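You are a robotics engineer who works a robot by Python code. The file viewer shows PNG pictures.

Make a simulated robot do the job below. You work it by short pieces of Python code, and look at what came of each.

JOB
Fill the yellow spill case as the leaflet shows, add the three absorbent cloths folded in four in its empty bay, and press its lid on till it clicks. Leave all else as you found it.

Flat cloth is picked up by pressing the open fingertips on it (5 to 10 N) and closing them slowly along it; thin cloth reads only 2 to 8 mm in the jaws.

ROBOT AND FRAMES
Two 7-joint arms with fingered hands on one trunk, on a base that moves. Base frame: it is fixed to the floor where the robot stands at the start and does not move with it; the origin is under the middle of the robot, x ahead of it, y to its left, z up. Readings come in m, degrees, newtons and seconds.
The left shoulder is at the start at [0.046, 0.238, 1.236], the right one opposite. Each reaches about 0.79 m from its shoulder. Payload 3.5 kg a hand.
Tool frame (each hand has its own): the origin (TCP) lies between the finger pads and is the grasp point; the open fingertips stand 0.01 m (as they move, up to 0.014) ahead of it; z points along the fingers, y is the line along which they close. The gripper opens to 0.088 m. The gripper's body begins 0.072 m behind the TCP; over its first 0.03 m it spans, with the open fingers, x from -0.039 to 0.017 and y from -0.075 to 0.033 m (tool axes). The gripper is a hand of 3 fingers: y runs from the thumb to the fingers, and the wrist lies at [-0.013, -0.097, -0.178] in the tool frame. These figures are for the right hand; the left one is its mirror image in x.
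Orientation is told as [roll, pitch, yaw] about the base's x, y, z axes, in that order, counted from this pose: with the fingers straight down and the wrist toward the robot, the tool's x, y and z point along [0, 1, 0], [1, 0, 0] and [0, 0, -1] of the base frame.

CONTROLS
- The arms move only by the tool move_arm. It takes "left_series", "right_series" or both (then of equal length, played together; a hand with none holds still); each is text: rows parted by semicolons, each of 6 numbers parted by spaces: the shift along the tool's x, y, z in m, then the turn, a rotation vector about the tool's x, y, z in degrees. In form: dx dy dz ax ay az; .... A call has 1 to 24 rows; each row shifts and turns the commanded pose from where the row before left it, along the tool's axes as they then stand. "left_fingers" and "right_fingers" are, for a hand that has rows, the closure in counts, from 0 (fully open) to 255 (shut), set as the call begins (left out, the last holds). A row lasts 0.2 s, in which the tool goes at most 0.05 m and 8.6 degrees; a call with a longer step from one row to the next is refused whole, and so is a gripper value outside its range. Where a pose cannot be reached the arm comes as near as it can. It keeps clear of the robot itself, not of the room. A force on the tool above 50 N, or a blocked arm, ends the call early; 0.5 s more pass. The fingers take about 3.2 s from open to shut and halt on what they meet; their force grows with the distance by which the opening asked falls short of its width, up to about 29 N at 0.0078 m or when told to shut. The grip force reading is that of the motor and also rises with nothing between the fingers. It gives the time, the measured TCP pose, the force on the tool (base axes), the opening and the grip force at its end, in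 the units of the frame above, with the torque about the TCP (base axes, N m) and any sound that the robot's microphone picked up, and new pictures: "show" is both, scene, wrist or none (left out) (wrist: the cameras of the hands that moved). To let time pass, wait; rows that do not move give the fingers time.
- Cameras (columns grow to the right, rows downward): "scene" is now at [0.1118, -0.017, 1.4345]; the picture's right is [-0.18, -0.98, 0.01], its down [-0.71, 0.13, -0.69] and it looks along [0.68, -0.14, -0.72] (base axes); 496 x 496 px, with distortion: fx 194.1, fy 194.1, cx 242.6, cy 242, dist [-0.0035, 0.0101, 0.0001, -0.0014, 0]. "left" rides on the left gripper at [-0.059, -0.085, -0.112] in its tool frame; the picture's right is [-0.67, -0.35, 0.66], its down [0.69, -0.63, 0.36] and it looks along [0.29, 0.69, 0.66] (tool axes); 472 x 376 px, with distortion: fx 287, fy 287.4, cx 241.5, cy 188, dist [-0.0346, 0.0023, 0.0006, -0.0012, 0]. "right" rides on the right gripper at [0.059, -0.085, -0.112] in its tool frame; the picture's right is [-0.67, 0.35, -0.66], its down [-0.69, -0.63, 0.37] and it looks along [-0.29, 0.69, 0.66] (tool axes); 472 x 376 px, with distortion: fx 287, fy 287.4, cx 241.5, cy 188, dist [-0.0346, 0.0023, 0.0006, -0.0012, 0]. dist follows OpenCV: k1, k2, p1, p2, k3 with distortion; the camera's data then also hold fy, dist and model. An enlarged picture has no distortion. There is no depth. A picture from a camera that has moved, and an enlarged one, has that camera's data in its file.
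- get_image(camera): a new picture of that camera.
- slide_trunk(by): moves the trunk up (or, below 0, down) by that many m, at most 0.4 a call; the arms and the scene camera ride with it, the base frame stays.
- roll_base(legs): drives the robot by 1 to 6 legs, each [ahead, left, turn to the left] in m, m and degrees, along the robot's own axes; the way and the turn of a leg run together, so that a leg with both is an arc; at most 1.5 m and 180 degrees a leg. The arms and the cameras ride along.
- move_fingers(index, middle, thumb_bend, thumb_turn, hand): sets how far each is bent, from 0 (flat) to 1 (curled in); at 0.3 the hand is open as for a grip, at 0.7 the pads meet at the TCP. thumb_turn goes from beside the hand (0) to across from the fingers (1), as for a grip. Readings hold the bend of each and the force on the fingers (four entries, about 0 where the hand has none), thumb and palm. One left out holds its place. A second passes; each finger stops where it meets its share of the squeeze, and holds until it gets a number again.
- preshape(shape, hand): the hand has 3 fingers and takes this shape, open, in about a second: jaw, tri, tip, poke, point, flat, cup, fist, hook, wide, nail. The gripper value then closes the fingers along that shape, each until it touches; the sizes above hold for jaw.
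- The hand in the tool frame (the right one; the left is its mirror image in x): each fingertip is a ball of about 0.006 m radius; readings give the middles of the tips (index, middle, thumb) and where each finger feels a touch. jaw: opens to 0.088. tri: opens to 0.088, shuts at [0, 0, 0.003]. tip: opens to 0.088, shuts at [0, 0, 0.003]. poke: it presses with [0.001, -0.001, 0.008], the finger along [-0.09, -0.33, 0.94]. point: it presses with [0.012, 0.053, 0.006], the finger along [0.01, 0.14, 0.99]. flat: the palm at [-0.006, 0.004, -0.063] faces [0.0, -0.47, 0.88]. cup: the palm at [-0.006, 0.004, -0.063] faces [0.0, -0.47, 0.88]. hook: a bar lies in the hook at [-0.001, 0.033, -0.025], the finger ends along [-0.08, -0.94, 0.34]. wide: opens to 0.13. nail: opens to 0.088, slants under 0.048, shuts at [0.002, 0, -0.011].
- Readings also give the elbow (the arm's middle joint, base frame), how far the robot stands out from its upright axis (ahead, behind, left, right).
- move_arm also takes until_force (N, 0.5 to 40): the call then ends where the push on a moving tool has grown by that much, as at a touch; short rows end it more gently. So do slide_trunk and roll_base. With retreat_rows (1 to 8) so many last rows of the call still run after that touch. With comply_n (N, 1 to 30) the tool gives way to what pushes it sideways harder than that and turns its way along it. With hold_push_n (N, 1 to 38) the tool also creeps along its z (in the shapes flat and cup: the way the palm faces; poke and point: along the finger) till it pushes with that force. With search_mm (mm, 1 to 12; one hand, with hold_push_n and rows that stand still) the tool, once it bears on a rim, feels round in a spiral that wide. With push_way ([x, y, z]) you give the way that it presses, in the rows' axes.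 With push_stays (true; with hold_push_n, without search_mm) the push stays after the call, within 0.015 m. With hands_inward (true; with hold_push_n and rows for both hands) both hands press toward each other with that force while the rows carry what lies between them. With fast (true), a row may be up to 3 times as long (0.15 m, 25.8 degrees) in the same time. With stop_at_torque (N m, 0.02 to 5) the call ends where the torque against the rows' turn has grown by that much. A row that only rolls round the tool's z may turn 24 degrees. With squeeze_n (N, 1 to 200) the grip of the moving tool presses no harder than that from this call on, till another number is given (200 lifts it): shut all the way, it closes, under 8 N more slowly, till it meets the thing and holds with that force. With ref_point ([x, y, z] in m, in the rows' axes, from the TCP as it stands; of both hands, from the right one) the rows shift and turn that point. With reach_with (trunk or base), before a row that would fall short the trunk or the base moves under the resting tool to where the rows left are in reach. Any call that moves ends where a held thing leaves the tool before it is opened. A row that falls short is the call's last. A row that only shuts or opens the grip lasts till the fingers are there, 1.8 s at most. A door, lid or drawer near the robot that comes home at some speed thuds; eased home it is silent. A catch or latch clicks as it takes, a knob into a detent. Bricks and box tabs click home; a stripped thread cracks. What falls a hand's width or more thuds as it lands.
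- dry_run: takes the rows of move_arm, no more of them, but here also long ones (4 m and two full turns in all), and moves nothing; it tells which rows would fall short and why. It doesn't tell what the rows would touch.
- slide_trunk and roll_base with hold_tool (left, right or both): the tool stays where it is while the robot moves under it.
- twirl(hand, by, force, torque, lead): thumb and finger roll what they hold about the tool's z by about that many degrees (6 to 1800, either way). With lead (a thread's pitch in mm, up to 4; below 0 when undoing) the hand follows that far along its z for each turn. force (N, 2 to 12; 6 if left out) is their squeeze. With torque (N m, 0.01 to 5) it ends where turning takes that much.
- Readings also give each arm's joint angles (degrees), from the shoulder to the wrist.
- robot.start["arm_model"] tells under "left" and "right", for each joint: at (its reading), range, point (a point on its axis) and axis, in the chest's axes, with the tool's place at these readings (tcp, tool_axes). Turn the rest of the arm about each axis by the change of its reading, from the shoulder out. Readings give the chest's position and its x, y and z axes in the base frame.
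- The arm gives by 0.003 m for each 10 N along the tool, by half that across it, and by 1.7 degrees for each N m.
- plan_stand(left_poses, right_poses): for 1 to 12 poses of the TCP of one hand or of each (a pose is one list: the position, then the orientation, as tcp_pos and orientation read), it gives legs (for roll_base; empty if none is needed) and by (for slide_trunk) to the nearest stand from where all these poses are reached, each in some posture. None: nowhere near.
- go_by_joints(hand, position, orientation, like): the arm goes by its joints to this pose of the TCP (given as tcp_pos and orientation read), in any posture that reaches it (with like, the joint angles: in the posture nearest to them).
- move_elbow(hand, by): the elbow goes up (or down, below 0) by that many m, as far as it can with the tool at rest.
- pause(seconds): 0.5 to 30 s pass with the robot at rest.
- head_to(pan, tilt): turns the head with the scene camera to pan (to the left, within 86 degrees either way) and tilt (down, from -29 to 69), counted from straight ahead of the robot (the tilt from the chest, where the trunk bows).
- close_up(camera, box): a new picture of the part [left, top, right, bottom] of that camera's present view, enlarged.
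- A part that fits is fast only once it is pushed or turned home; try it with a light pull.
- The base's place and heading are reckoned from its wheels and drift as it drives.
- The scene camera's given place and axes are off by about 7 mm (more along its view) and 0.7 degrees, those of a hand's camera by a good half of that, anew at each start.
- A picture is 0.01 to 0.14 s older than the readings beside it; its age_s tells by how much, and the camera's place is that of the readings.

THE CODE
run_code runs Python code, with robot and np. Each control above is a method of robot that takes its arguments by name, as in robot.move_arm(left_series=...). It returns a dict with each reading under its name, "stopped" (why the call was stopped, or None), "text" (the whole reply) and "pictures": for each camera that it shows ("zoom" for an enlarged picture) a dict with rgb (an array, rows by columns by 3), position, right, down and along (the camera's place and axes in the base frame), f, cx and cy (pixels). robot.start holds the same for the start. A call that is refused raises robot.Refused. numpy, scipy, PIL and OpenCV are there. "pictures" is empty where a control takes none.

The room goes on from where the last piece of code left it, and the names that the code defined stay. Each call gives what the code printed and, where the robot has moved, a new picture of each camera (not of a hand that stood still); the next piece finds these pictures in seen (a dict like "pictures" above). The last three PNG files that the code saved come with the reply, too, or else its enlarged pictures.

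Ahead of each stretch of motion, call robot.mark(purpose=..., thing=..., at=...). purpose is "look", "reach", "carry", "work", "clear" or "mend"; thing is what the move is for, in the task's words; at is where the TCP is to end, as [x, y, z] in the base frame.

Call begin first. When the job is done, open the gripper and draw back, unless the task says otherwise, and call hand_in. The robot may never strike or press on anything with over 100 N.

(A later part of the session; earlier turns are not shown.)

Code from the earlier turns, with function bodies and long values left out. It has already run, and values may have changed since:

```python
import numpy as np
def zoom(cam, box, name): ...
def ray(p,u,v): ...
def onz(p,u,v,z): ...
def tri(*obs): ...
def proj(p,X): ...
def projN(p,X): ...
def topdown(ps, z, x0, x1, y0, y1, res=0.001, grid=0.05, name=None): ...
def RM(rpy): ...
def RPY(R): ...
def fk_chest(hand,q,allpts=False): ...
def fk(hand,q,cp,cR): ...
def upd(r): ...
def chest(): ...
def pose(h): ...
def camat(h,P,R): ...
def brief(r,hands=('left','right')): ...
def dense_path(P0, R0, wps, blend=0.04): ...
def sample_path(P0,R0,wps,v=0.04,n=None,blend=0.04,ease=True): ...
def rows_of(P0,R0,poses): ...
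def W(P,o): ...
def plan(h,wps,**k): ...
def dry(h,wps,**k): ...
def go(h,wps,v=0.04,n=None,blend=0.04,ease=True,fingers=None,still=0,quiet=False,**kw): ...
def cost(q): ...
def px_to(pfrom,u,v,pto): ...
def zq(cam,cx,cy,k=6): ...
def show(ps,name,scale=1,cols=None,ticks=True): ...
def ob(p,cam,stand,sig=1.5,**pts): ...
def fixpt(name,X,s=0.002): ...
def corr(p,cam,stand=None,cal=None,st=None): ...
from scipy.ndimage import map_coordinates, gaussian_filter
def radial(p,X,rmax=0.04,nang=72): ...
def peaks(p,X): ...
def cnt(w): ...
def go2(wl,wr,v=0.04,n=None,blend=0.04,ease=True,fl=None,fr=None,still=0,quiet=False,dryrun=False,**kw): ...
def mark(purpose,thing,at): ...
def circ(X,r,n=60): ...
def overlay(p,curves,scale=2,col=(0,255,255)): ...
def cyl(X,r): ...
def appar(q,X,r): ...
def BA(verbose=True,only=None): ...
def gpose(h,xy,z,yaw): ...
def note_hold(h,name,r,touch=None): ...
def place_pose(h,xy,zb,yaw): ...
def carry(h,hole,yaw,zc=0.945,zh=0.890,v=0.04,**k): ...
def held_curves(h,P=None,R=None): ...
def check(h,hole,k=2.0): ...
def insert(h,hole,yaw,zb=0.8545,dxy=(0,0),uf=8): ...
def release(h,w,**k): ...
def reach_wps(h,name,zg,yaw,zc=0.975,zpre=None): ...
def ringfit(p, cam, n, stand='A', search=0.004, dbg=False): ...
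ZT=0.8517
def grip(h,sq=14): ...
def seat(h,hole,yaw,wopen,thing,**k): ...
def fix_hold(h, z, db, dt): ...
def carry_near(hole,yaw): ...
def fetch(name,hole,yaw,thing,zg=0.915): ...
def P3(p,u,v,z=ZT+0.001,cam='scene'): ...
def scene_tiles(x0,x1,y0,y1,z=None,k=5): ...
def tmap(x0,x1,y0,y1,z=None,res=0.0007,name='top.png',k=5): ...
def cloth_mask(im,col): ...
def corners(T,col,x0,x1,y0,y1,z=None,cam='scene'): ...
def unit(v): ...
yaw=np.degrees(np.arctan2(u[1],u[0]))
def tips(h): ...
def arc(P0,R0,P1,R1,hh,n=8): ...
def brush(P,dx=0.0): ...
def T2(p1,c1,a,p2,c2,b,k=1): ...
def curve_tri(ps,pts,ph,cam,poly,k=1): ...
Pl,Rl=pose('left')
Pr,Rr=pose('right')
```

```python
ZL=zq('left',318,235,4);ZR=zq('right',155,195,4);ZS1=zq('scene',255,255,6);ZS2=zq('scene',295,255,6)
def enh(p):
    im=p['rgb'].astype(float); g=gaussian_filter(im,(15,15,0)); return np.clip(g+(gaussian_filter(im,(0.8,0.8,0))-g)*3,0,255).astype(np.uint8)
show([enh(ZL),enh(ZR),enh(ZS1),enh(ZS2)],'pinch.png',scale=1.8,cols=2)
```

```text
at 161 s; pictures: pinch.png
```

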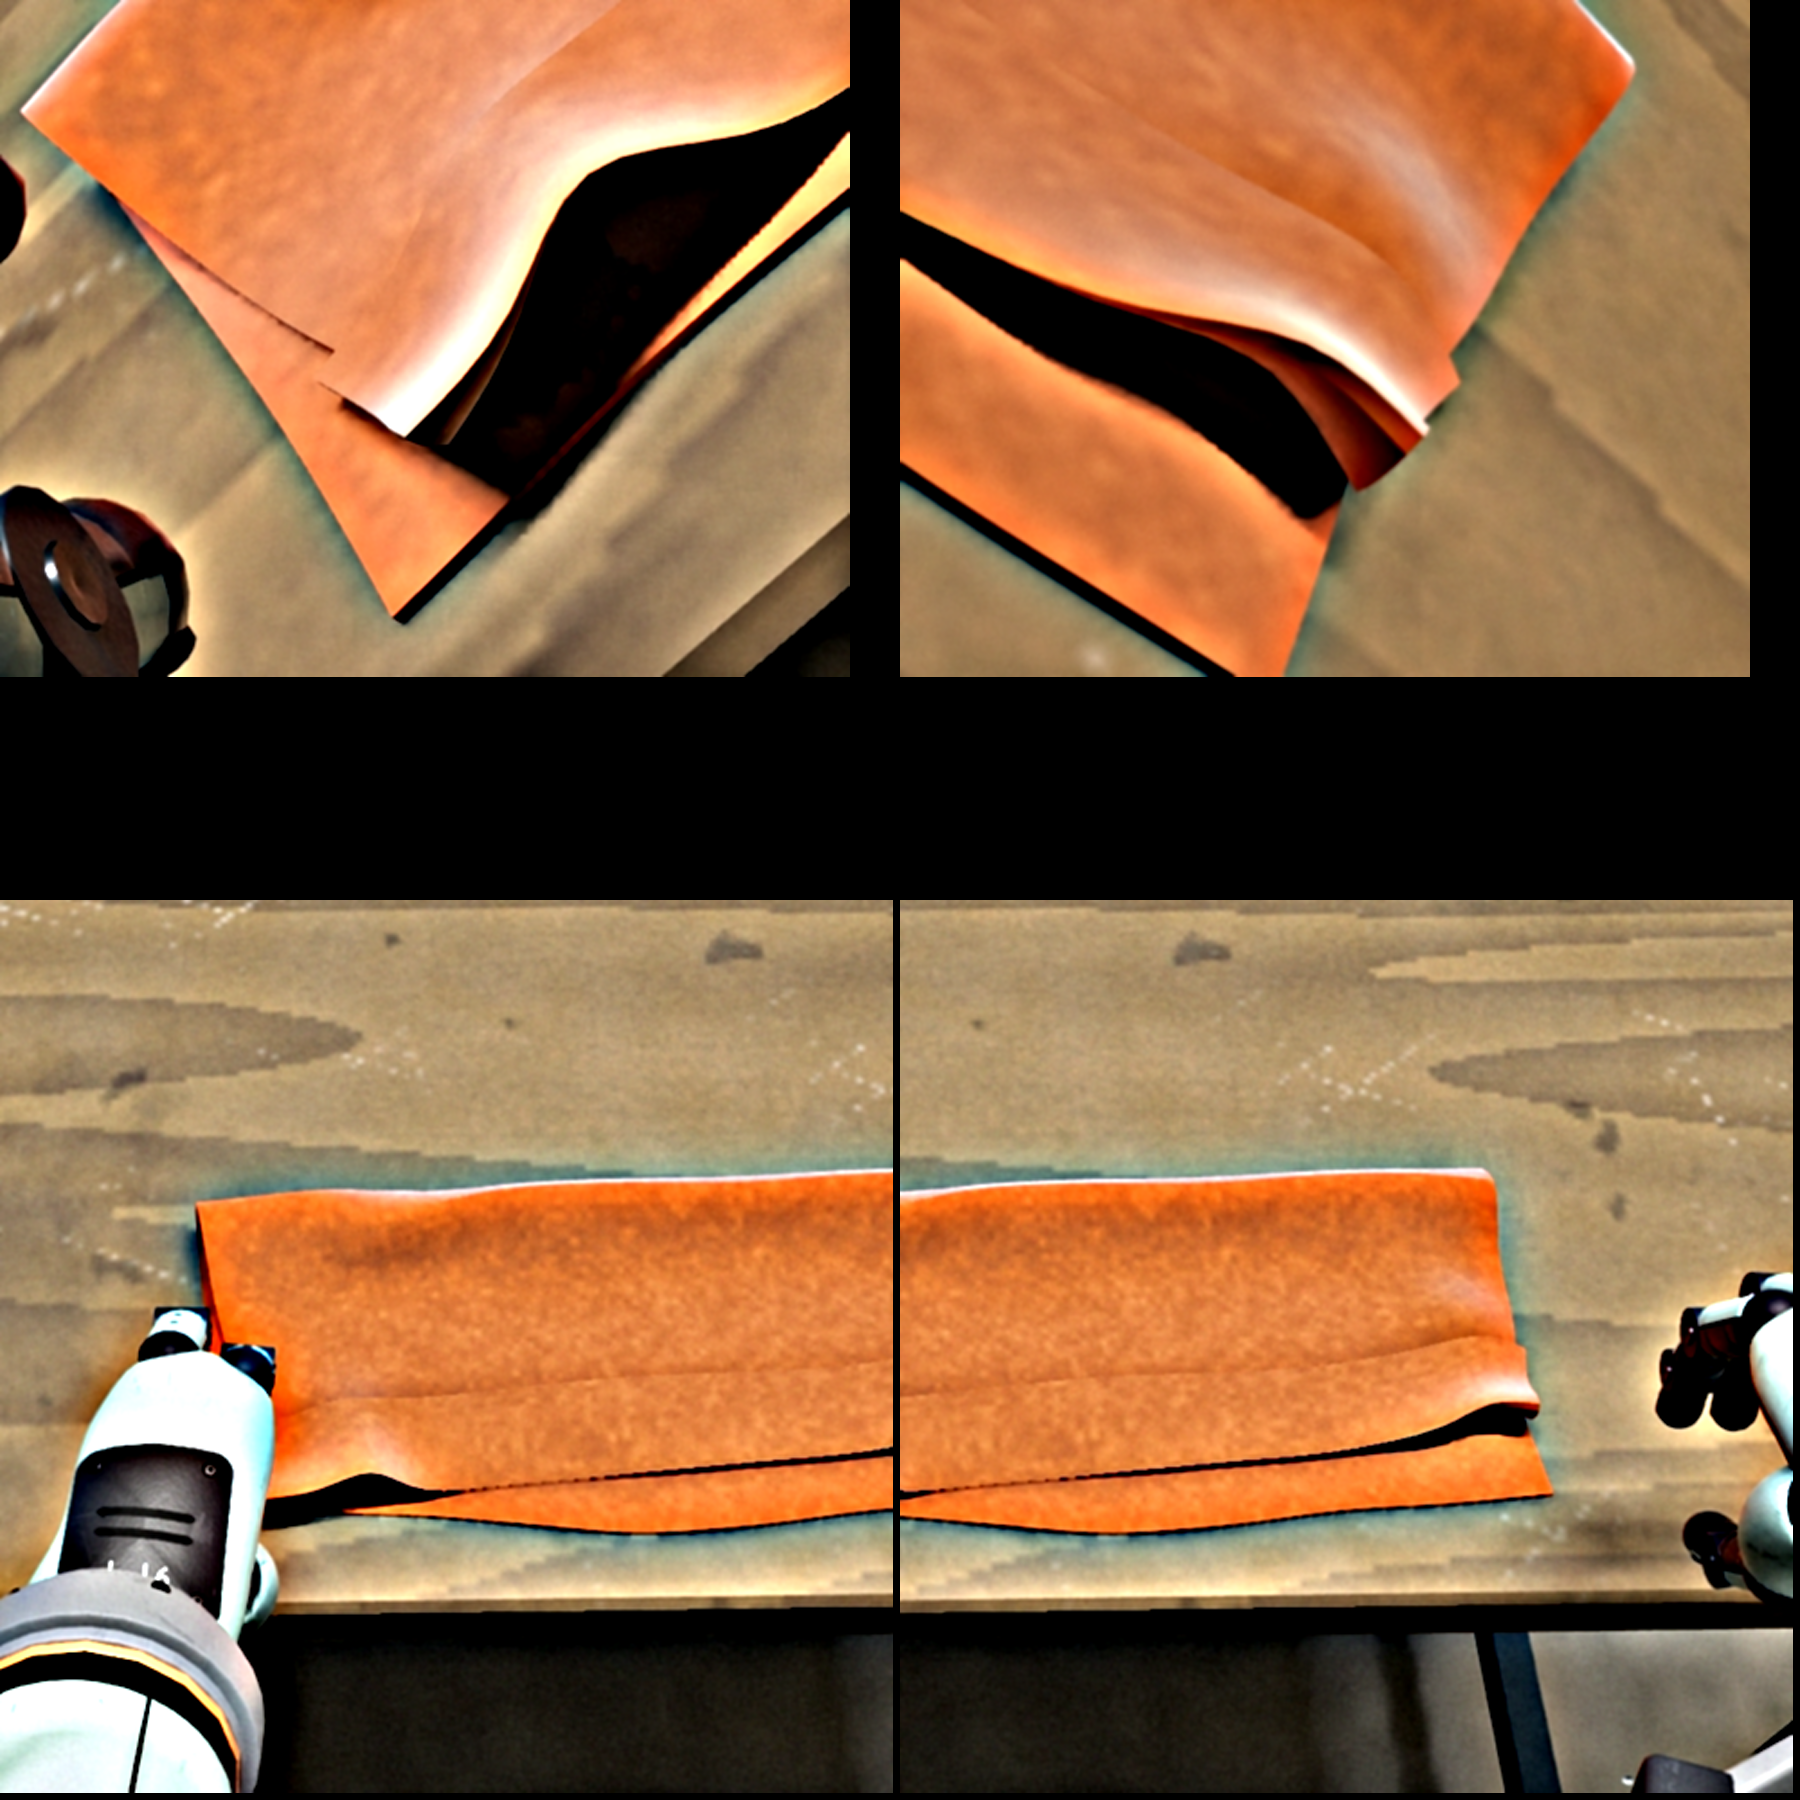

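```python
k=1/1.8
print('rear corner R',T2(ZR,'right',(560,382),ZS2,'scene',(624,447),k))
print('free corner R',T2(ZR,'right',(528,432),ZS2,'scene',(638,512),k))
print('low fold R',T2(ZR,'right',(455,490),ZS2,'scene',(628,533),k))
print('crease R',T2(ZR,'right',(735,66),ZS2,'scene',(585,270),k))
print('crease L',T2(ZL,'left',(22,110),ZS1,'scene',(197,303),k))
print('arch L',T2(ZL,'left',(600,168),ZS1,'scene',(372,573),k))
print('line R');_=curve_tri(ZS2,[(400,462),(480,452),(540,442),(570,437)],ZR,'right',[(70,10),(250,128),(400,213),(470,255),(510,290)],k)
print('rim R');_=curve_tri(ZS2,[(400,549),(480,535),(540,515),(590,503)],ZR,'right',[(0,212),(150,285),(300,320),(390,335),(528,432)],k)
print('line L');_=curve_tri(ZS1,[(380,497),(440,496),(500,488)],ZL,'left',[(380,300),(420,215),(490,110),(620,0)],k)
```

```text
rear corner R (array([ 0.6489, -0.8063,  0.8541]), [0.001, 0.001])
free corner R (array([ 0.6168, -0.8018,  0.8735]), [0.0016, 0.0016])
low fold R (array([ 0.6145, -0.8013,  0.8645]), [0.0016, 0.0016])
crease R (array([ 0.7073, -0.7983,  0.8634]), [0.0015, 0.0015])
crease L (array([ 0.6728, -0.5388,  0.8686]), [0.0003, 0.0003])
arch L (array([ 0.5844, -0.5993,  0.8691]), [0.0004, 0.0004])
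line R
   [ 0.6424 -0.7383  0.8467] 53.5
   [ 0.6432 -0.761   0.8547] 0.7
   [ 0.6469 -0.779   0.8567] 0.9
   [ 0.6485 -0.7878  0.8582] 0.4
rim R
   [ 0.6125 -0.7367  0.8467] 154.9
   [ 0.6157 -0.7593  0.8532] 1.0
   [ 0.6219 -0.7768  0.8567] 0.6
   [ 0.6212 -0.7885  0.8677] 0.6
line L
   [ 0.6134 -0.5996  0.8602] 1.1
   [ 0.615  -0.6175  0.8602] 38.8
   [ 0.6205 -0.6355  0.8572] 136.6
at 161 s; pictures: none, as the robot has not moved
```

```python
def at_tip(h,idx,X,o):
    R=RM(o) if np.array(o).shape==(3,) else o; return (np.array(X,float)-R@np.array(idx,float),R)
TH=lambda w:[0.0003,-(w/2+0.007),0.0024]
mark('mend','pleat in the rim of the orange cloth',[0.62,-0.797,0.886])
ZR_old=ZR
r=go('right',[at_tip('right',TH(0.036),[0.592,-0.80,0.885],[0,-25,yaw]),at_tip('right',TH(0.036),[0.598,-0.797,0.8735],[0,-25,yaw])],v=0.02,blend=0.005,fingers=cnt(0.036),still=1)
print(tips('right'))
ZR=zq('right',215,270,3.5)
show([ZR,enh(ZR)],'pinch.png',scale=2)
```

```text
t=162.9 stop=None
 right P=[0.6193, -0.7964, 0.8861] O=[-0.1, -24.7, 1.6] F=[-1.8, -0.8, -1.0] T=[0.04, -0.54, 0.15] open=0.035 grip=0.1 ff=[0.0, 0.0, 0.2, 0.1, 0.0, 0.1] q=[-12.6, 23.1, -23.4, 132.1, -2.7, -64.8, 56.5]
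 base=[0.2315, -0.6178, 3.9] chest=[0.2195, -0.6175, 1.2288]
 extra={"right joints allow a turn about the tool's z of": [30.0, -360.0]}
[[ 0.643  -0.791   0.8927]
 [ 0.6424 -0.8049  0.8936]
 [ 0.5991 -0.7968  0.8741]]
at 163 s; pictures: scene, right, pinch.png
```

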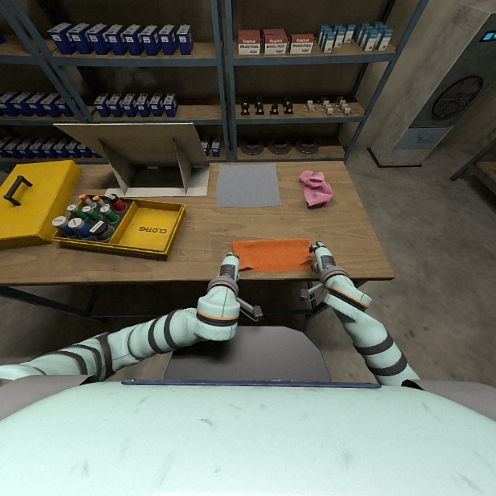

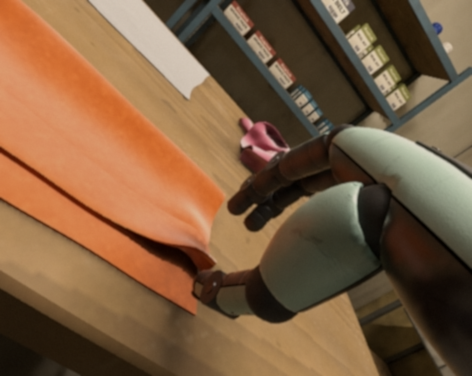

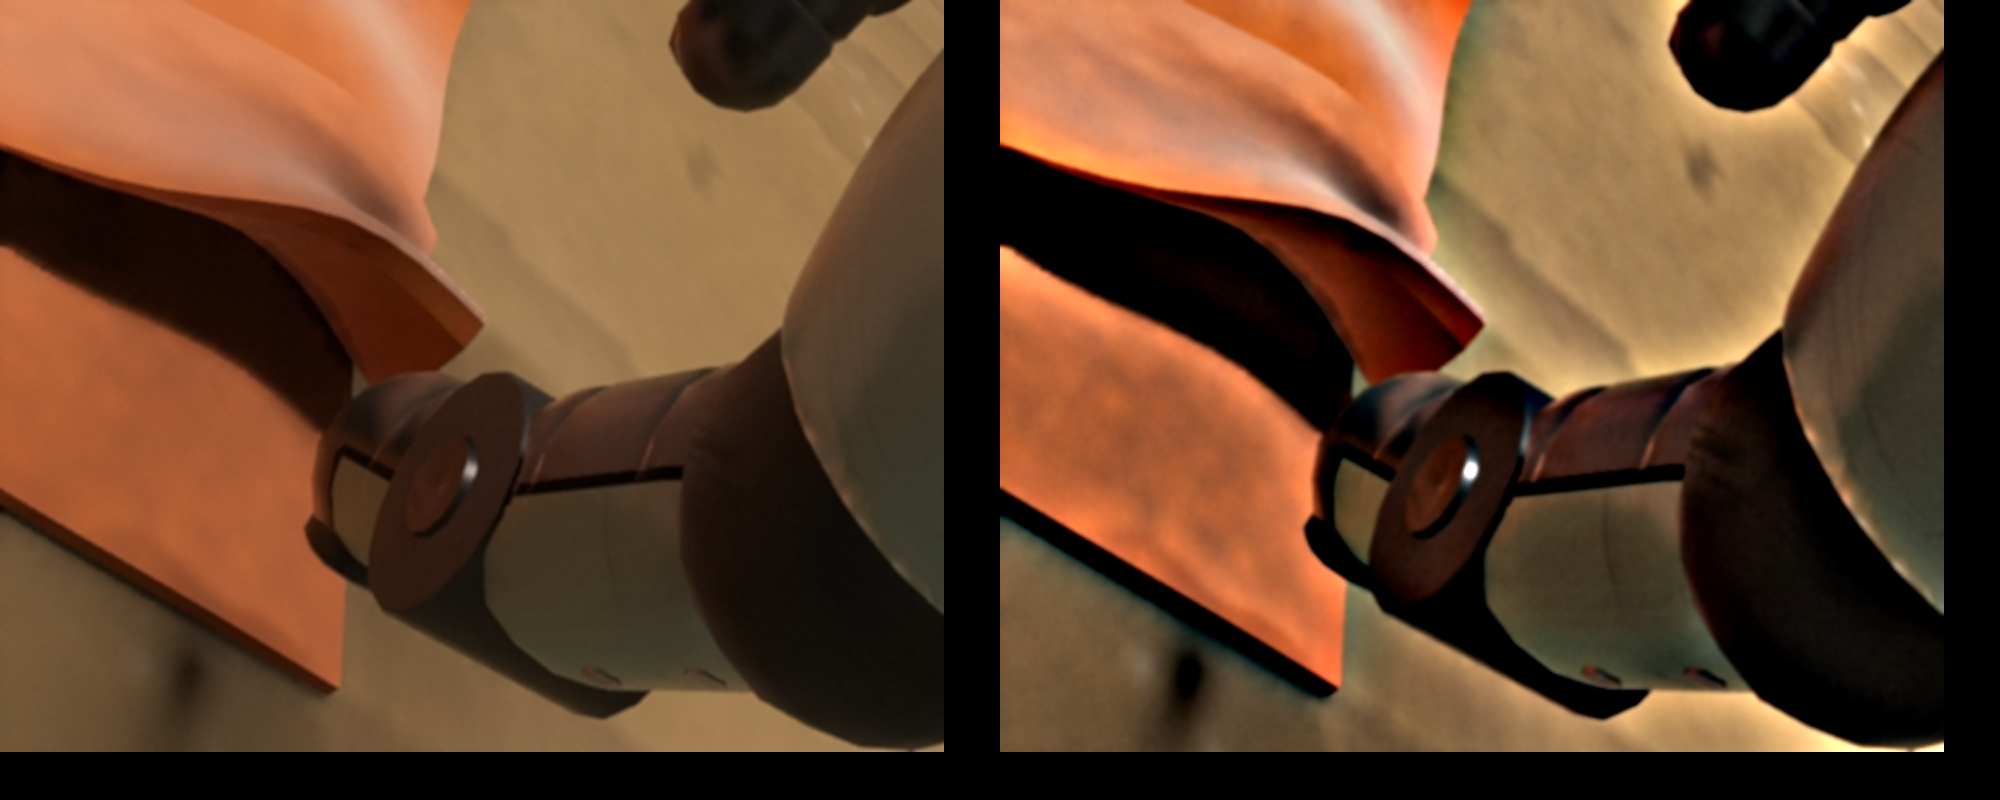

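```python
print(tri((corr(ZR,'right'),483/2,323/2),(corr(ZR_old,'right'),528/1.8,432/1.8)),tri((corr(ZR,'right'),483/2,323/2),(corr(ZR_old,'right'),528/1.8,432/1.8),(corr(ZS2,'scene'),638/1.8,512/1.8)))
print(tri((corr(ZR,'right'),437/2,243/2),(corr(ZR_old,'right'),560/1.8,382/1.8)))
print(tri((corr(ZR,'right'),375/2,395/2),(corr(ZR_old,'right'),455/1.8,490/1.8)))
print(tri((corr(ZR,'right'),335/2,690/2),(corr(ZS2,'scene'),652/1.8,594/1.8)))
print(proj(corr(ZR,'right'),tips('right')[2])*2)
```

```text
(array([ 0.6237, -0.8045,  0.8683]), [0.0001, 0.0001]) (array([ 0.6175, -0.8019,  0.8725]), [0.0004, 0.0018, 0.0014])
(array([ 0.6481, -0.8071,  0.8551]), [0.0001, 0.0001])
(array([ 0.6244, -0.8046,  0.8561]), [0.0, 0.0])
(array([ 0.5985, -0.8078,  0.8557]), [0.0004, 0.0004])
[408.6556 447.0769]
at 163 s; pictures: none, as the robot has not moved
```

```python
o=[0,-25,yaw]
r=go('right',[at_tip('right',TH(0.036),X,o) for X in ([0.609,-0.800,0.8645],[0.620,-0.800,0.866],[0.630,-0.799,0.873])],v=0.01,blend=0.003,still=1)
print(tips('right'))
ZR=zq('right',215,255,3)
show([ZR,enh(ZR)],'pinch.png',scale=2)
```

```text
t=164.5 stop=None
 right P=[0.6524, -0.7993, 0.8858] O=[0.0, -25.1, 1.6] F=[-1.1, 0.3, -1.2] T=[-0.16, -0.36, -0.16] open=0.035 grip=0.0 ff=[0.0, 0.0, 0.0, 0.0, 0.0, 0.0] q=[-7.2, 23.0, -21.5, 127.4, 0.6, -64.5, 55.6]
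 base=[0.2315, -0.6178, 3.9] chest=[0.2197, -0.6176, 1.2288]
 extra={"right joints allow a turn about the tool's z of": [40.0, -90.0]}
[[ 0.6761 -0.7939  0.8925]
 [ 0.6755 -0.8078  0.8934]
 [ 0.6323 -0.7997  0.8736]]
at 164 s; pictures: scene, right, pinch.png
```

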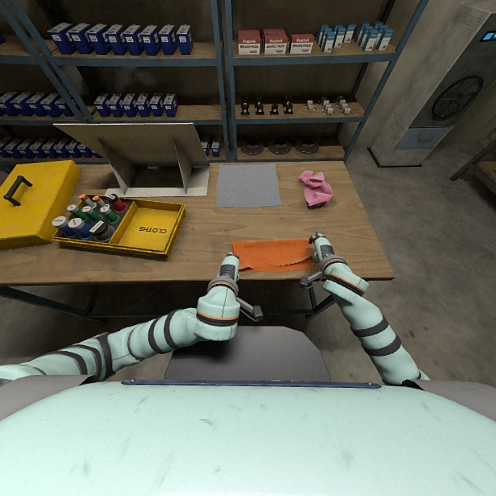

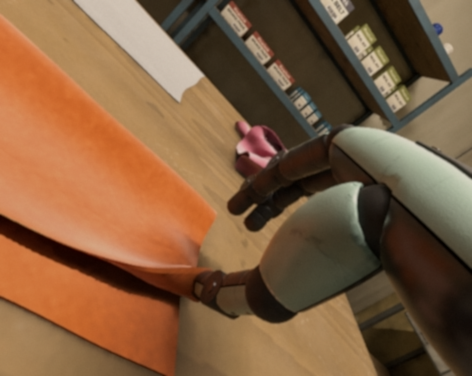

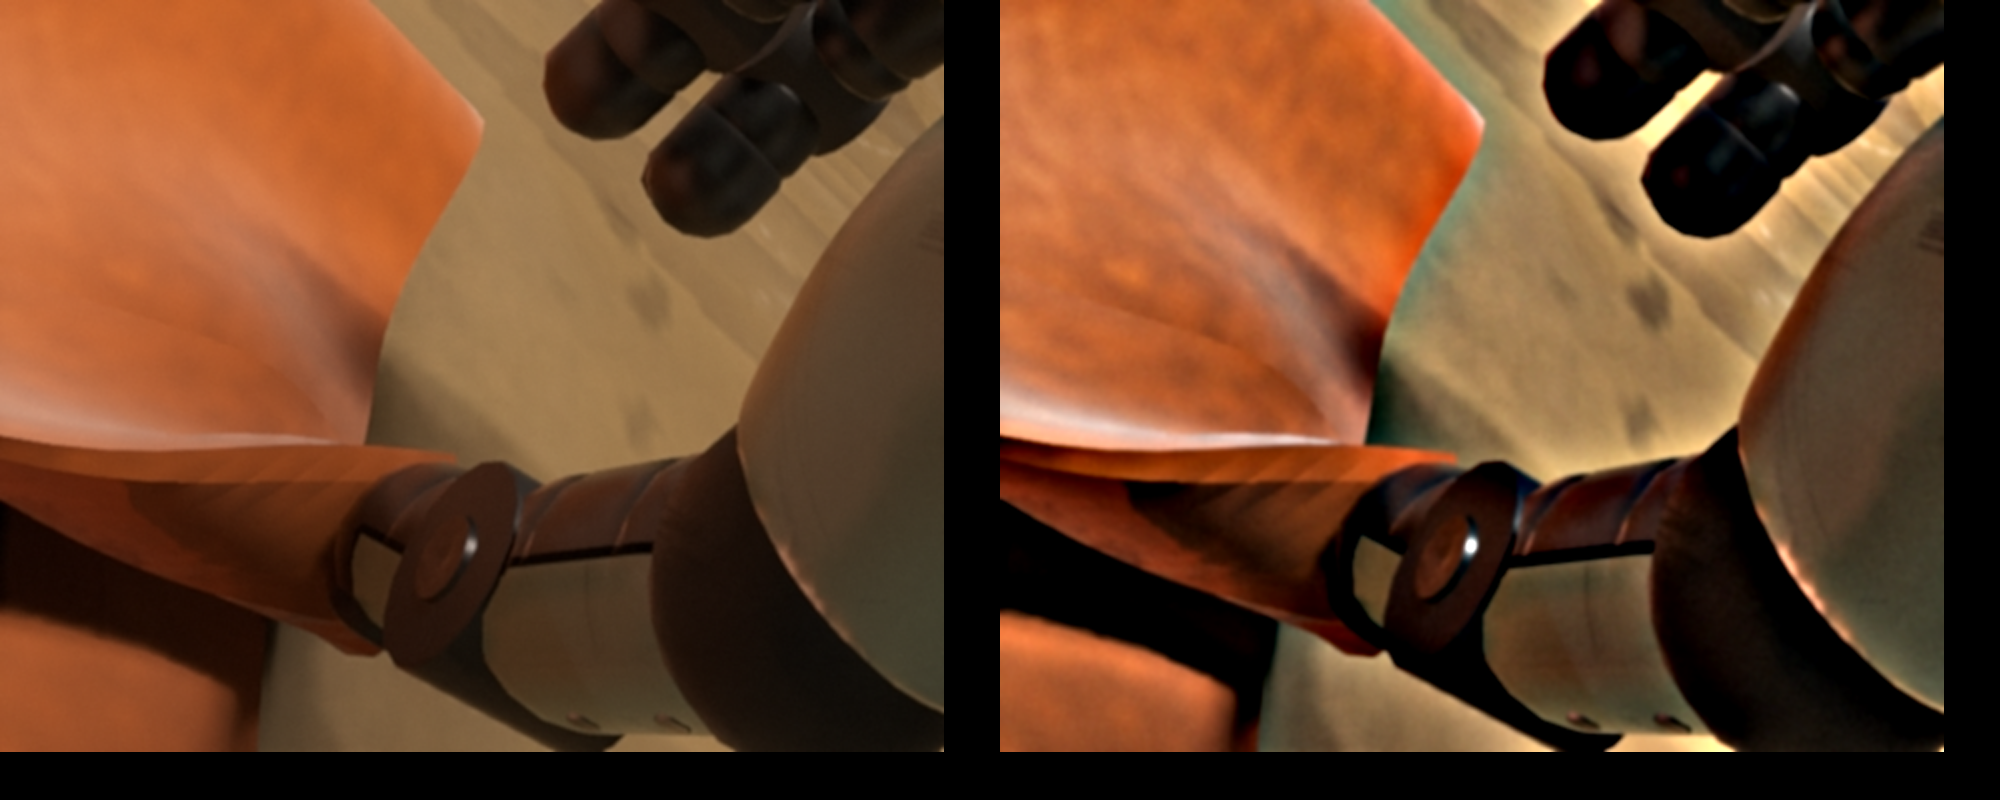

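```python
r=go('right',[at_tip('right',TH(0.0),[0.637,-0.798,0.8725],[0,-18,yaw])],n=7,ease=False,fingers=255,still=3)
print(tips('right'))
ZR=zq('right',215,255,3); show([ZR],'z1.png',scale=2)
r=go('right',[W([0.636,-0.797,0.905],[0,-18,yaw]),W([0.63,-0.797,0.93],[0,-18,yaw])],v=0.012,still=2)
T=tmap(0.5,0.9,-0.9,-0.48,res=0.0006)
show([zq('left',350,150,1.3),zq('right',170,230,1.3)],'pinch.png',scale=2)
```

```text
t=166.9 stop=None
 right P=[0.6426, -0.7979, 0.8766] O=[-0.2, -18.1, 1.7] F=[-2.4, 0.2, 0.0] T=[-0.12, -0.37, 0.1] open=0.0 grip=28.3 ff=[0.0, 0.0, 0.0, 0.1, 0.0, 0.1] q=[-5.6, 22.6, -21.0, 127.9, 9.5, -73.9, 55.1]
 base=[0.2315, -0.6178, 3.9] chest=[0.2197, -0.6176, 1.2294]
 extra={'left_mean force': [-1.45, 0.57, 0.71], 'right_mean force': [-2.39, 0.21, 0.02], "right joints allow a turn about the tool's z of": [40.0, -360.0]}
[[ 0.6419 -0.7932  0.8743]
 [ 0.6426 -0.8068  0.8739]
 [ 0.6444 -0.7989  0.875 ]]
t=169.2 stop=None
 right P=[0.6301, -0.7972, 0.93] O=[0.3, -18.1, 1.0] F=[-2.3, -1.6, -0.2] T=[0.06, -0.32, 0.07] open=0.0 grip=2.7 ff=[0.1, 0.0, 0.0, 0.0, 0.0, 0.0] q=[-4.6, 19.5, -17.7, 137.7, 17.4, -87.8, 54.3]
 base=[0.2315, -0.6178, 3.9] chest=[0.2196, -0.6175, 1.2294]
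 extra={'left_mean force': [-1.45, 0.56, 0.79], 'right_mean force': [-2.41, -1.54, -0.22], "right joints allow a turn about the tool's z of": [40.0, -310.0]}
at 170 s; pictures: scene, right, z1.png, top.png, pinch.png
```

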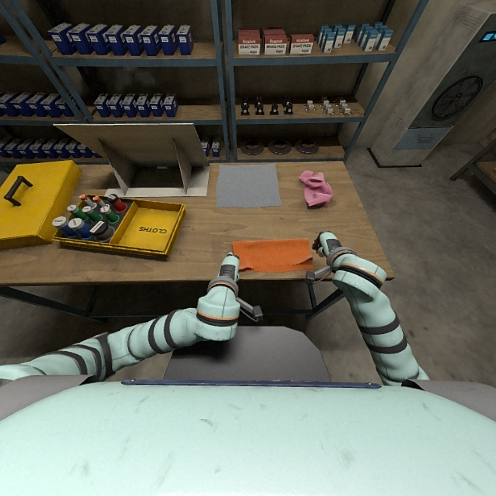

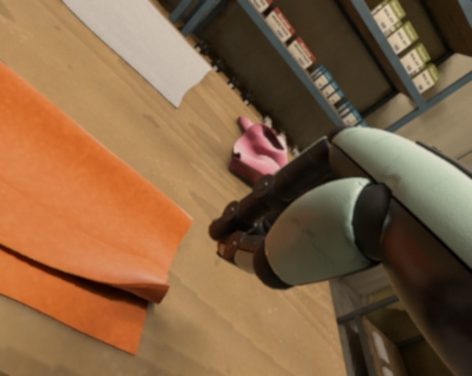

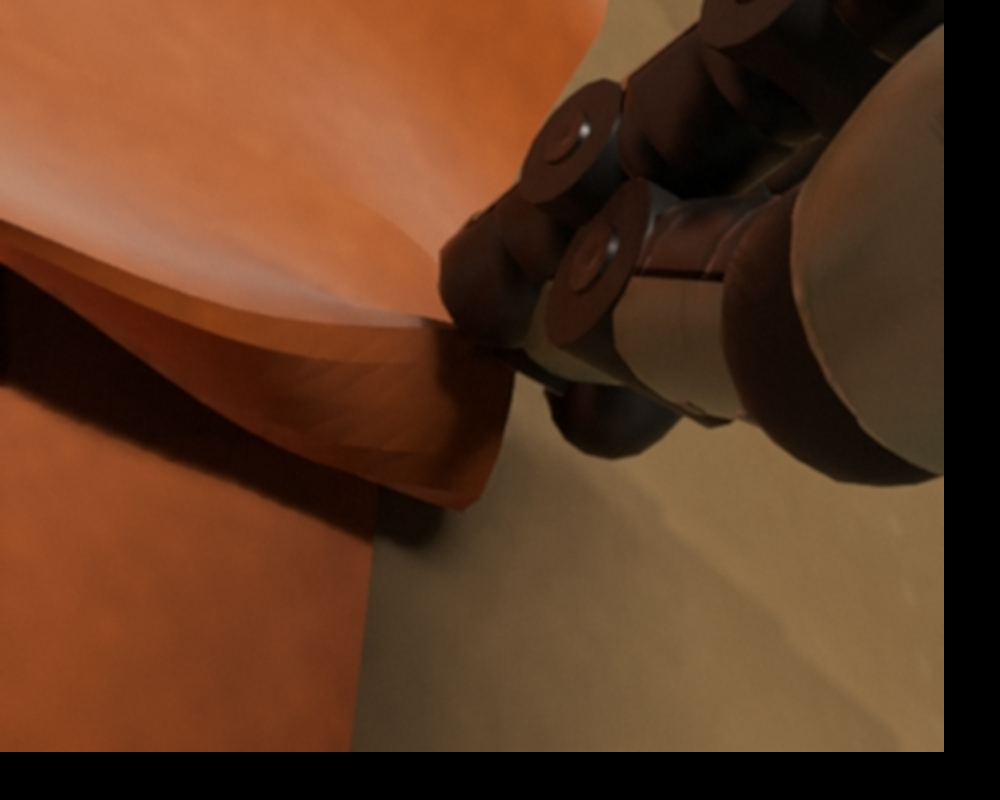

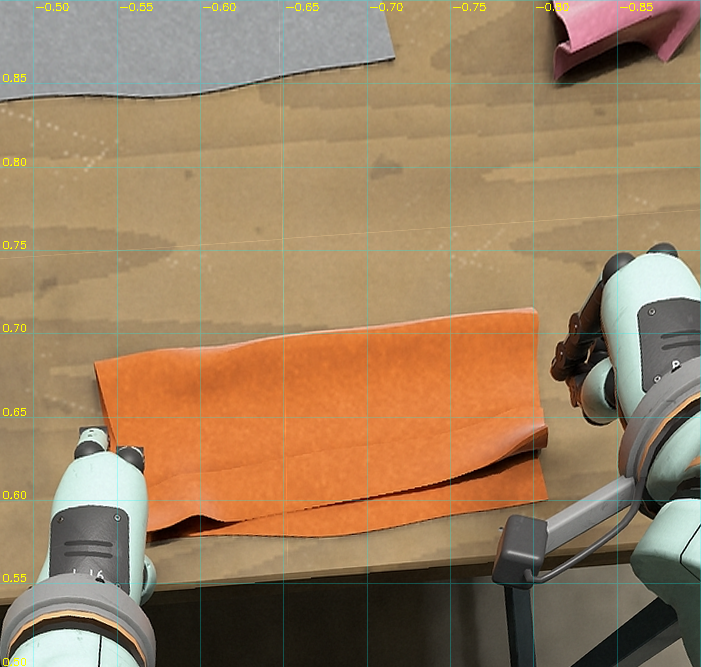

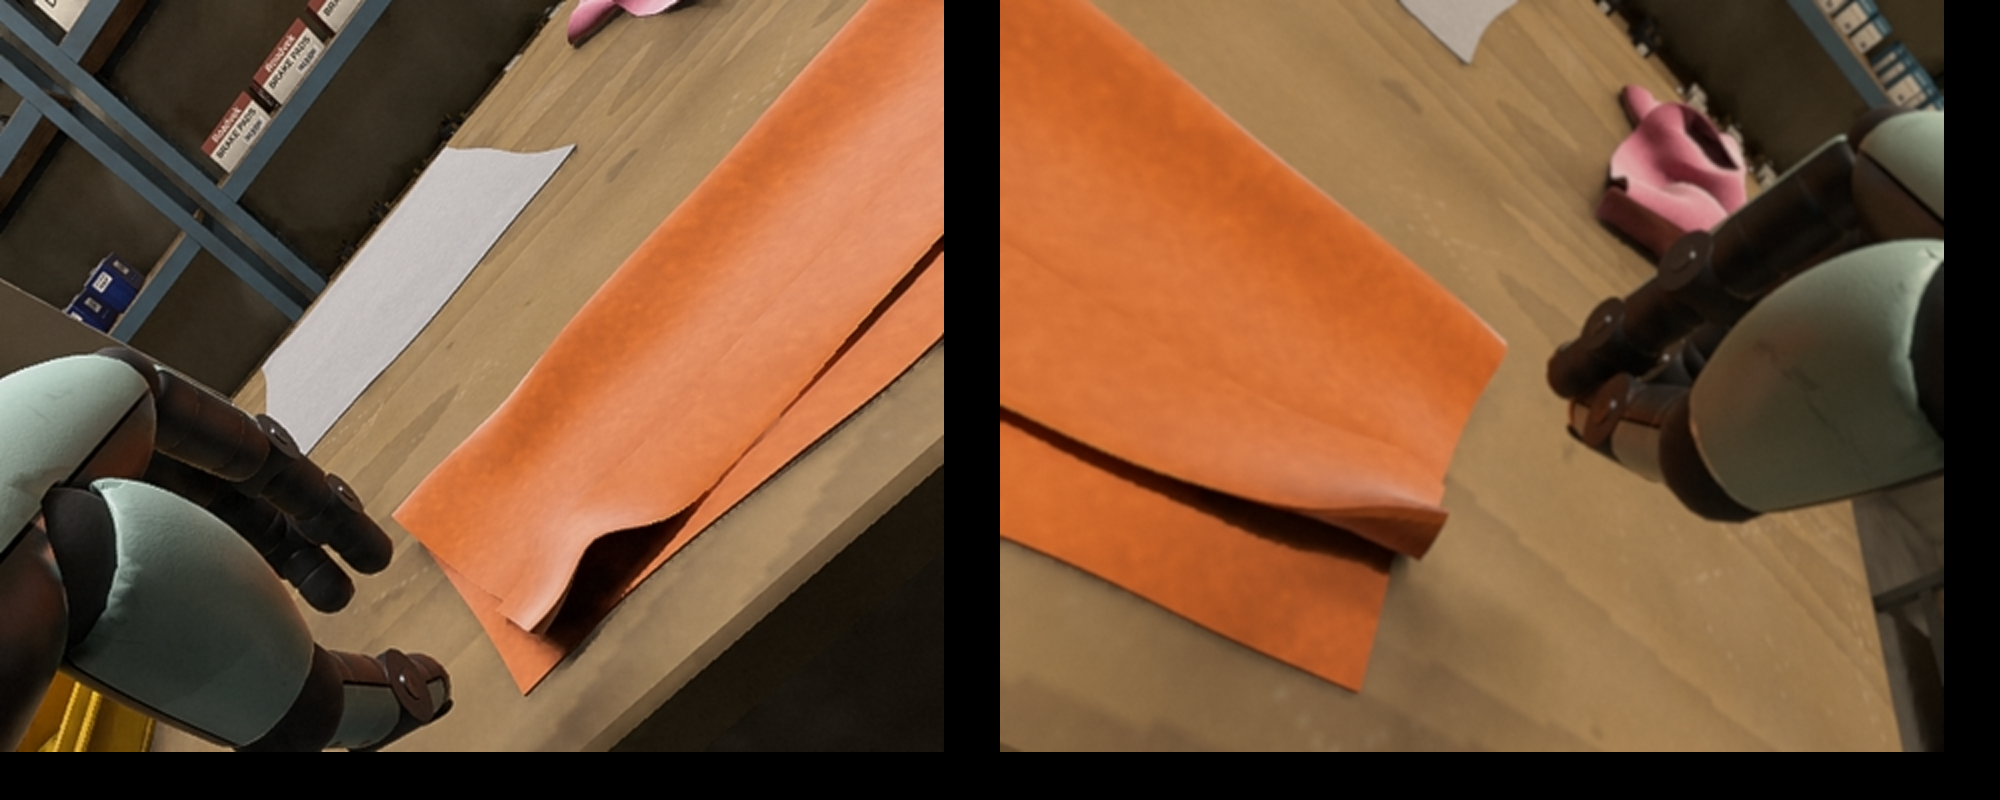

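```python
ZR=zq('right',140,280,4);ZS2=zq('scene',295,255,6)
show([enh(ZR),enh(ZS2)],'pinch.png',scale=1.8)
```

```text
at 170 s; pictures: pinch.png
```

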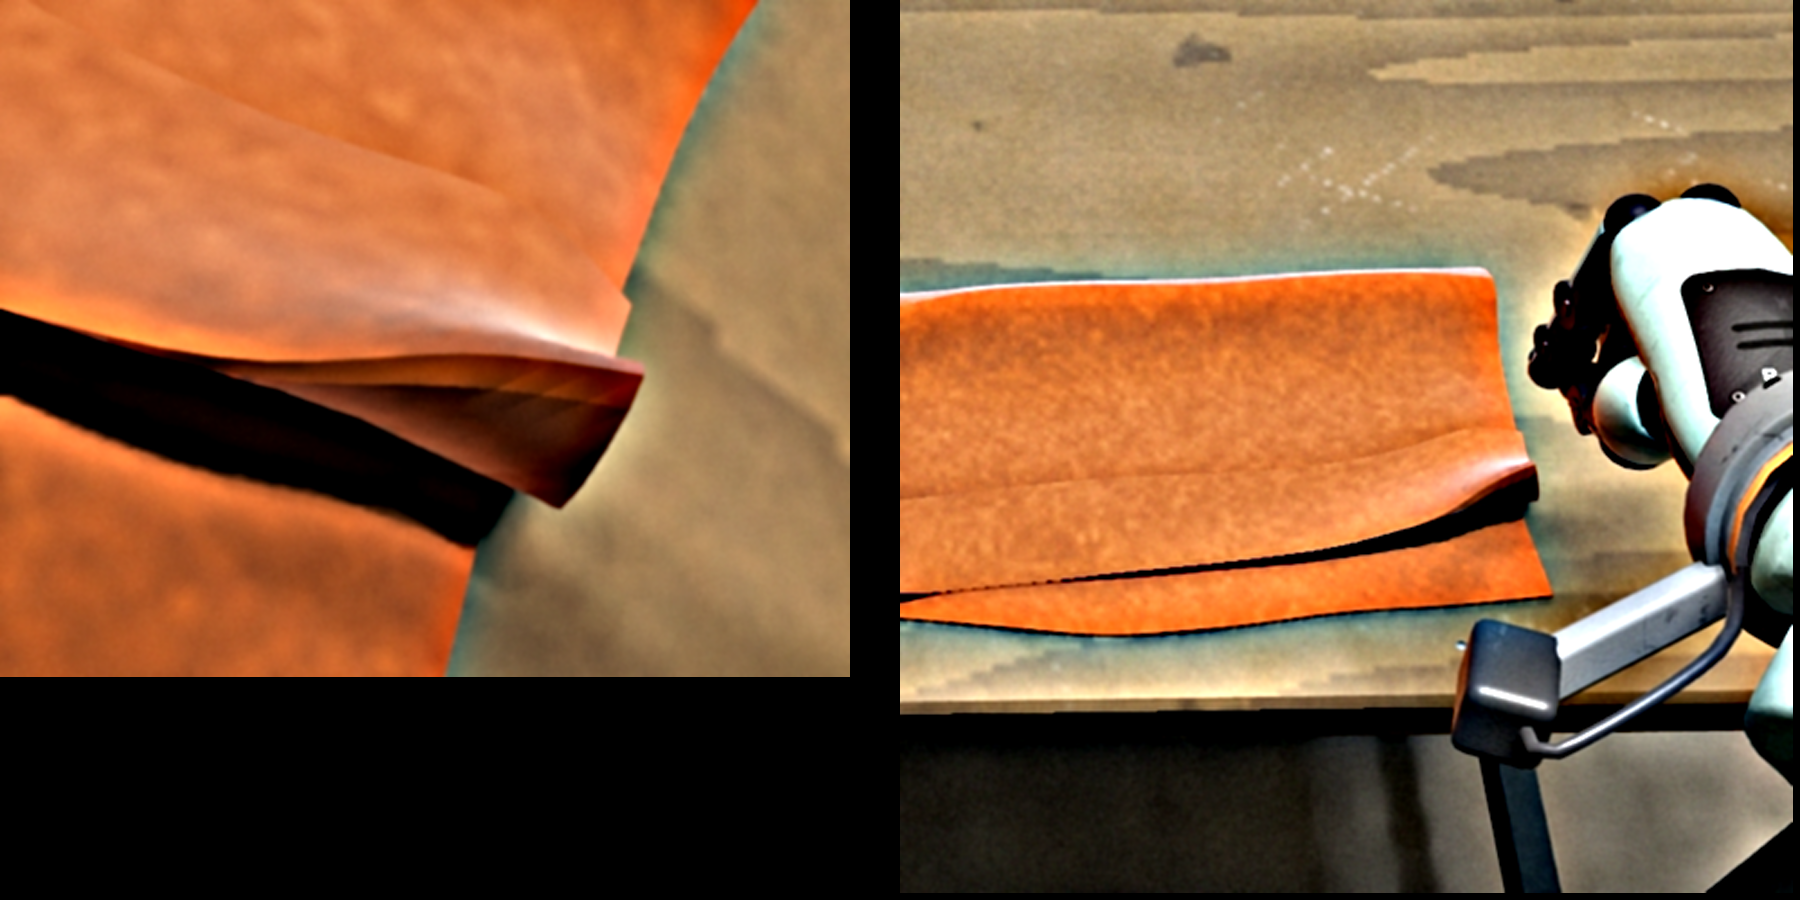

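```python
k=1/1.8
print('free',T2(ZR,'right',(643,373),ZS2,'scene',(636,465),k))
print('low',T2(ZR,'right',(562,507),ZS2,'scene',(638,499),k))
print('row1',T2(ZR,'right',(630,303),ZS2,'scene',(623,434),k))
print('NR',T2(robot.get_image(camera='right')['pictures']['right'],'right',(136*1.8,354*1.8),ZS2,'scene',(652,595),k))
_=curve_tri(ZS2,[(500,531),(530,520),(560,503),(590,484),(615,471)],ZR,'right',[(0,308),(150,347),(260,362),(380,357),(470,353),(560,360),(643,373)],k)
```

```text
free (array([ 0.629 , -0.7998,  0.8795]), [0.0004, 0.0004])
low (array([ 0.6245, -0.8037,  0.8668]), [0.0005, 0.0005])
row1 (array([ 0.6493, -0.8034,  0.8616]), [0.0003, 0.0003])
NR (array([ 0.5863, -0.7981,  0.8825]), [0.0001, 0.0001])
   [ 0.6122 -0.7624  0.8647] 0.8
   [ 0.6165 -0.7715  0.8647] 0.2
   [ 0.6228 -0.7808  0.8647] 0.8
   [ 0.6271 -0.7887  0.8697] 0.3
   [ 0.6306 -0.7956  0.8722] 0.2
at 170 s; pictures: none, as the robot has not moved
```

```python
ZR_old=ZR
o=[0,-25,yaw]
r=go('right',[at_tip('right',TH(0.036),[0.598,-0.792,0.90],o),at_tip('right',TH(0.036),[0.602,-0.792,0.870],o)],v=0.012,blend=0.008,fingers=cnt(0.036),still=2)
print(tips('right'))
ZR=zq('right',205,265,3.5)
show([ZR,enh(ZR)],'pinch.png',scale=2)
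```

```text
t=171.8 stop=None
 right P=[0.6231, -0.7916, 0.8829] O=[-0.1, -24.8, 1.8] F=[-1.2, -0.4, 0.5] T=[-0.14, -0.04, 0.16] open=0.0342 grip=0.1 ff=[0.1, 0.1, 0.0, 0.1, 0.0, 0.0] q=[-11.6, 23.0, -24.4, 130.7, -3.6, -64.5, 57.4]
 base=[0.2315, -0.6178, 3.9] chest=[0.2193, -0.6176, 1.2299]
 extra={'left_mean force': [-1.43, 0.55, 0.79], 'right_mean force': [-1.08, -0.44, 0.34], "right joints allow a turn about the tool's z of": [30.0, -360.0]}
[[ 0.647  -0.7849  0.8891]
 [ 0.6466 -0.7999  0.8903]
 [ 0.6021 -0.7922  0.8701]]
at 172 s; pictures: scene, right, pinch.png
```

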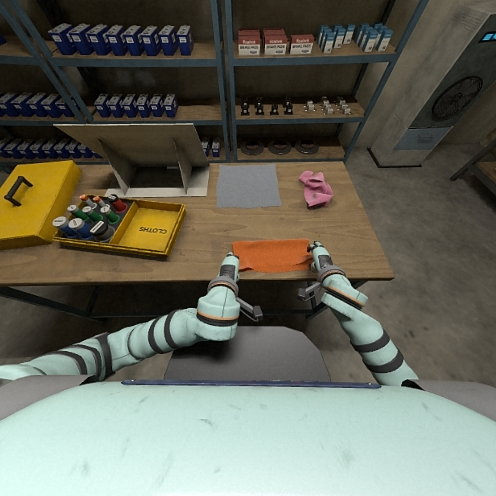

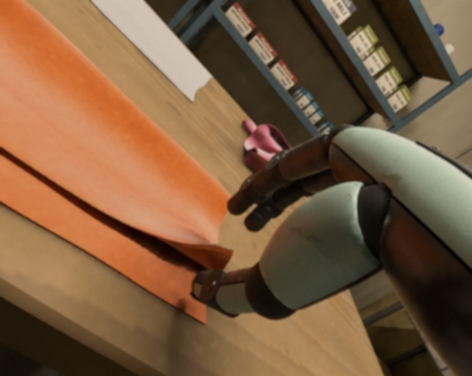

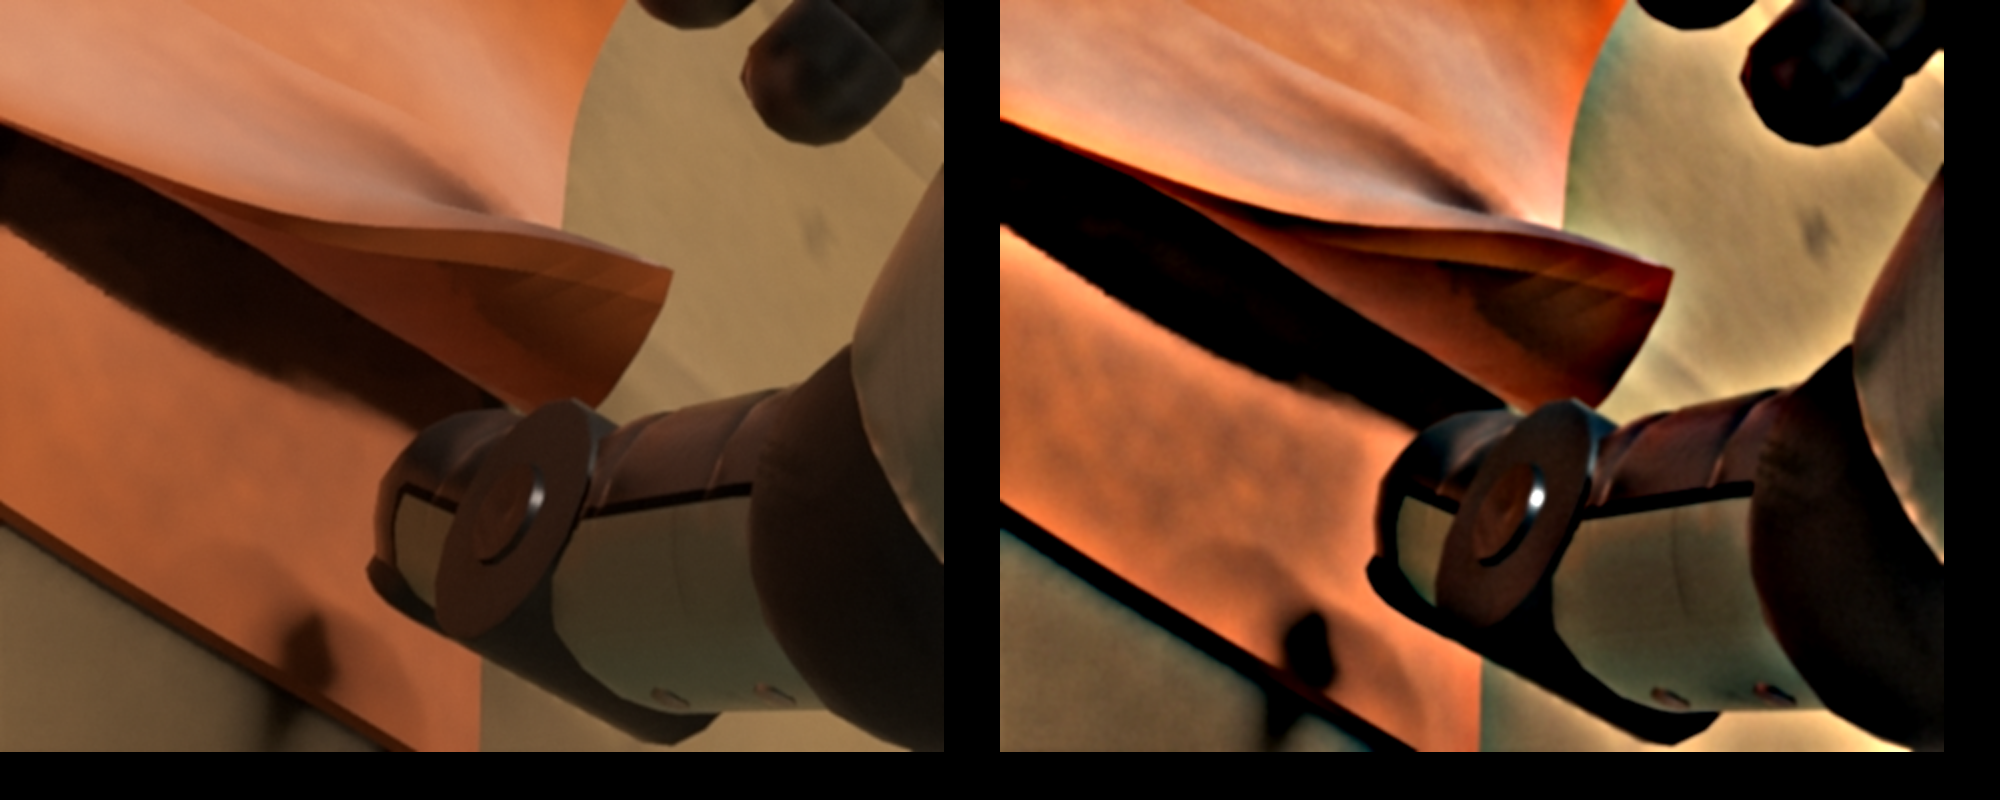

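```python
print(tri((corr(ZR,'right'),673/2,270/2),(corr(ZR_old,'right'),643/1.8,373/1.8)))
print(tri((corr(ZR,'right'),580/2,432/2),(corr(ZR_old,'right'),562/1.8,507/1.8)))
def curve_tri2(p1,c1,pts,k1,p2,c2,poly,k2,zr=(0,0.08)):
    q1=corr(p1,c1);q2=corr(p2,c2);poly=np.array(poly,float)*k2
    dens=np.concatenate([np.linspace(poly[i],poly[i+1],60) for i in range(len(poly)-1)]);out=[]
    for u_,v_ in pts:
        zs_=np.arange(ZT+zr[0],ZT+zr[1],0.0003);Xs=np.array([onz(q1,u_*k1,v_*k1,z) for z in zs_]);a,b=projN(q2,Xs)
        D=np.hypot(a[:,None]-dens[:,0],b[:,None]-dens[:,1]).min(1);i=D.argmin();out.append(Xs[i]);print('  ',Xs[i],round(D[i],1))
    return np.array(out)
print('upper');_=curve_tri2(ZR_old,'right',[(150,347),(260,362),(380,357),(470,353),(560,360)],1/1.8,ZR,'right',[(0,118),(150,178),(270,213),(400,228),(520,233),(600,249),(673,270)],0.5)
print('lower');_=curve_tri2(ZR_old,'right',[(300,397),(400,437),(500,483)],1/1.8,ZR,'right',[(150,182),(250,245),(400,338),(520,407),(580,435)],0.5)
```

```text
(array([ 0.6327, -0.8021,  0.8751]), [0.0, 0.0])
(array([ 0.6284, -0.8066,  0.8614]), [0.0001, 0.0001])
upper
   [ 0.6156 -0.77    0.8646] 0.5
   [ 0.6179 -0.7767  0.8676] 0.2
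   [ 0.6229 -0.7838  0.8697] 0.5
   [ 0.6265 -0.7893  0.8718] 0.4
   [ 0.6298 -0.7956  0.8736] 0.3
lower
   [ 0.6239 -0.783   0.8586] 0.3
   [ 0.6267 -0.792   0.8583] 0.3
   [ 0.6281 -0.8012  0.8595] 0.2
at 172 s; pictures: none, as the robot has not moved
```

```python
o=[0,-30,yaw]
r=go('right',[at_tip('right',TH(0.036),X,o) for X in ([0.614,-0.791,0.8645],[0.626,-0.7905,0.8645],[0.636,-0.789,0.8665])],v=0.012,blend=0.003,quiet=True)
print(tips('right')); Za=zq('right',205,255,3)
r=go('right',[at_tip('right',TH(0.0),[0.638,-0.789,0.867],o)],n=7,ease=False,fingers=255,still=3,squeeze_n=10)
print(tips('right'))
ZR=zq('right',205,255,3); show([Za,ZR],'z1.png',scale=2)
```

```text
[[ 0.6798 -0.7823  0.8894]
 [ 0.6792 -0.7974  0.8905]
 [ 0.6367 -0.7893  0.8665]]
t=175.7 stop=None
 right P=[0.6431, -0.7896, 0.8726] O=[0.0, -30.3, 1.4] F=[-1.8, -1.1, 1.2] T=[0.07, -0.13, 0.19] open=0.0 grip=10.0 ff=[0.1, 0.1, 0.1, 0.0, 0.0, 0.0] q=[-10.9, 22.1, -25.0, 124.7, -14.4, -54.6, 60.6]
 base=[0.2315, -0.6178, 3.9] chest=[0.2194, -0.6176, 1.2297]
 extra={'left_mean force': [-1.46, 0.54, 0.82], 'right_mean force': [-1.87, -1.09, 1.3], "right joints allow a turn about the tool's z of": [30.0, -130.0]}
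[[ 0.6427 -0.7819  0.8699]
 [ 0.6465 -0.7982  0.8703]
 [ 0.6443 -0.7912  0.8697]]
at 176 s; pictures: scene, right, z1.png
```

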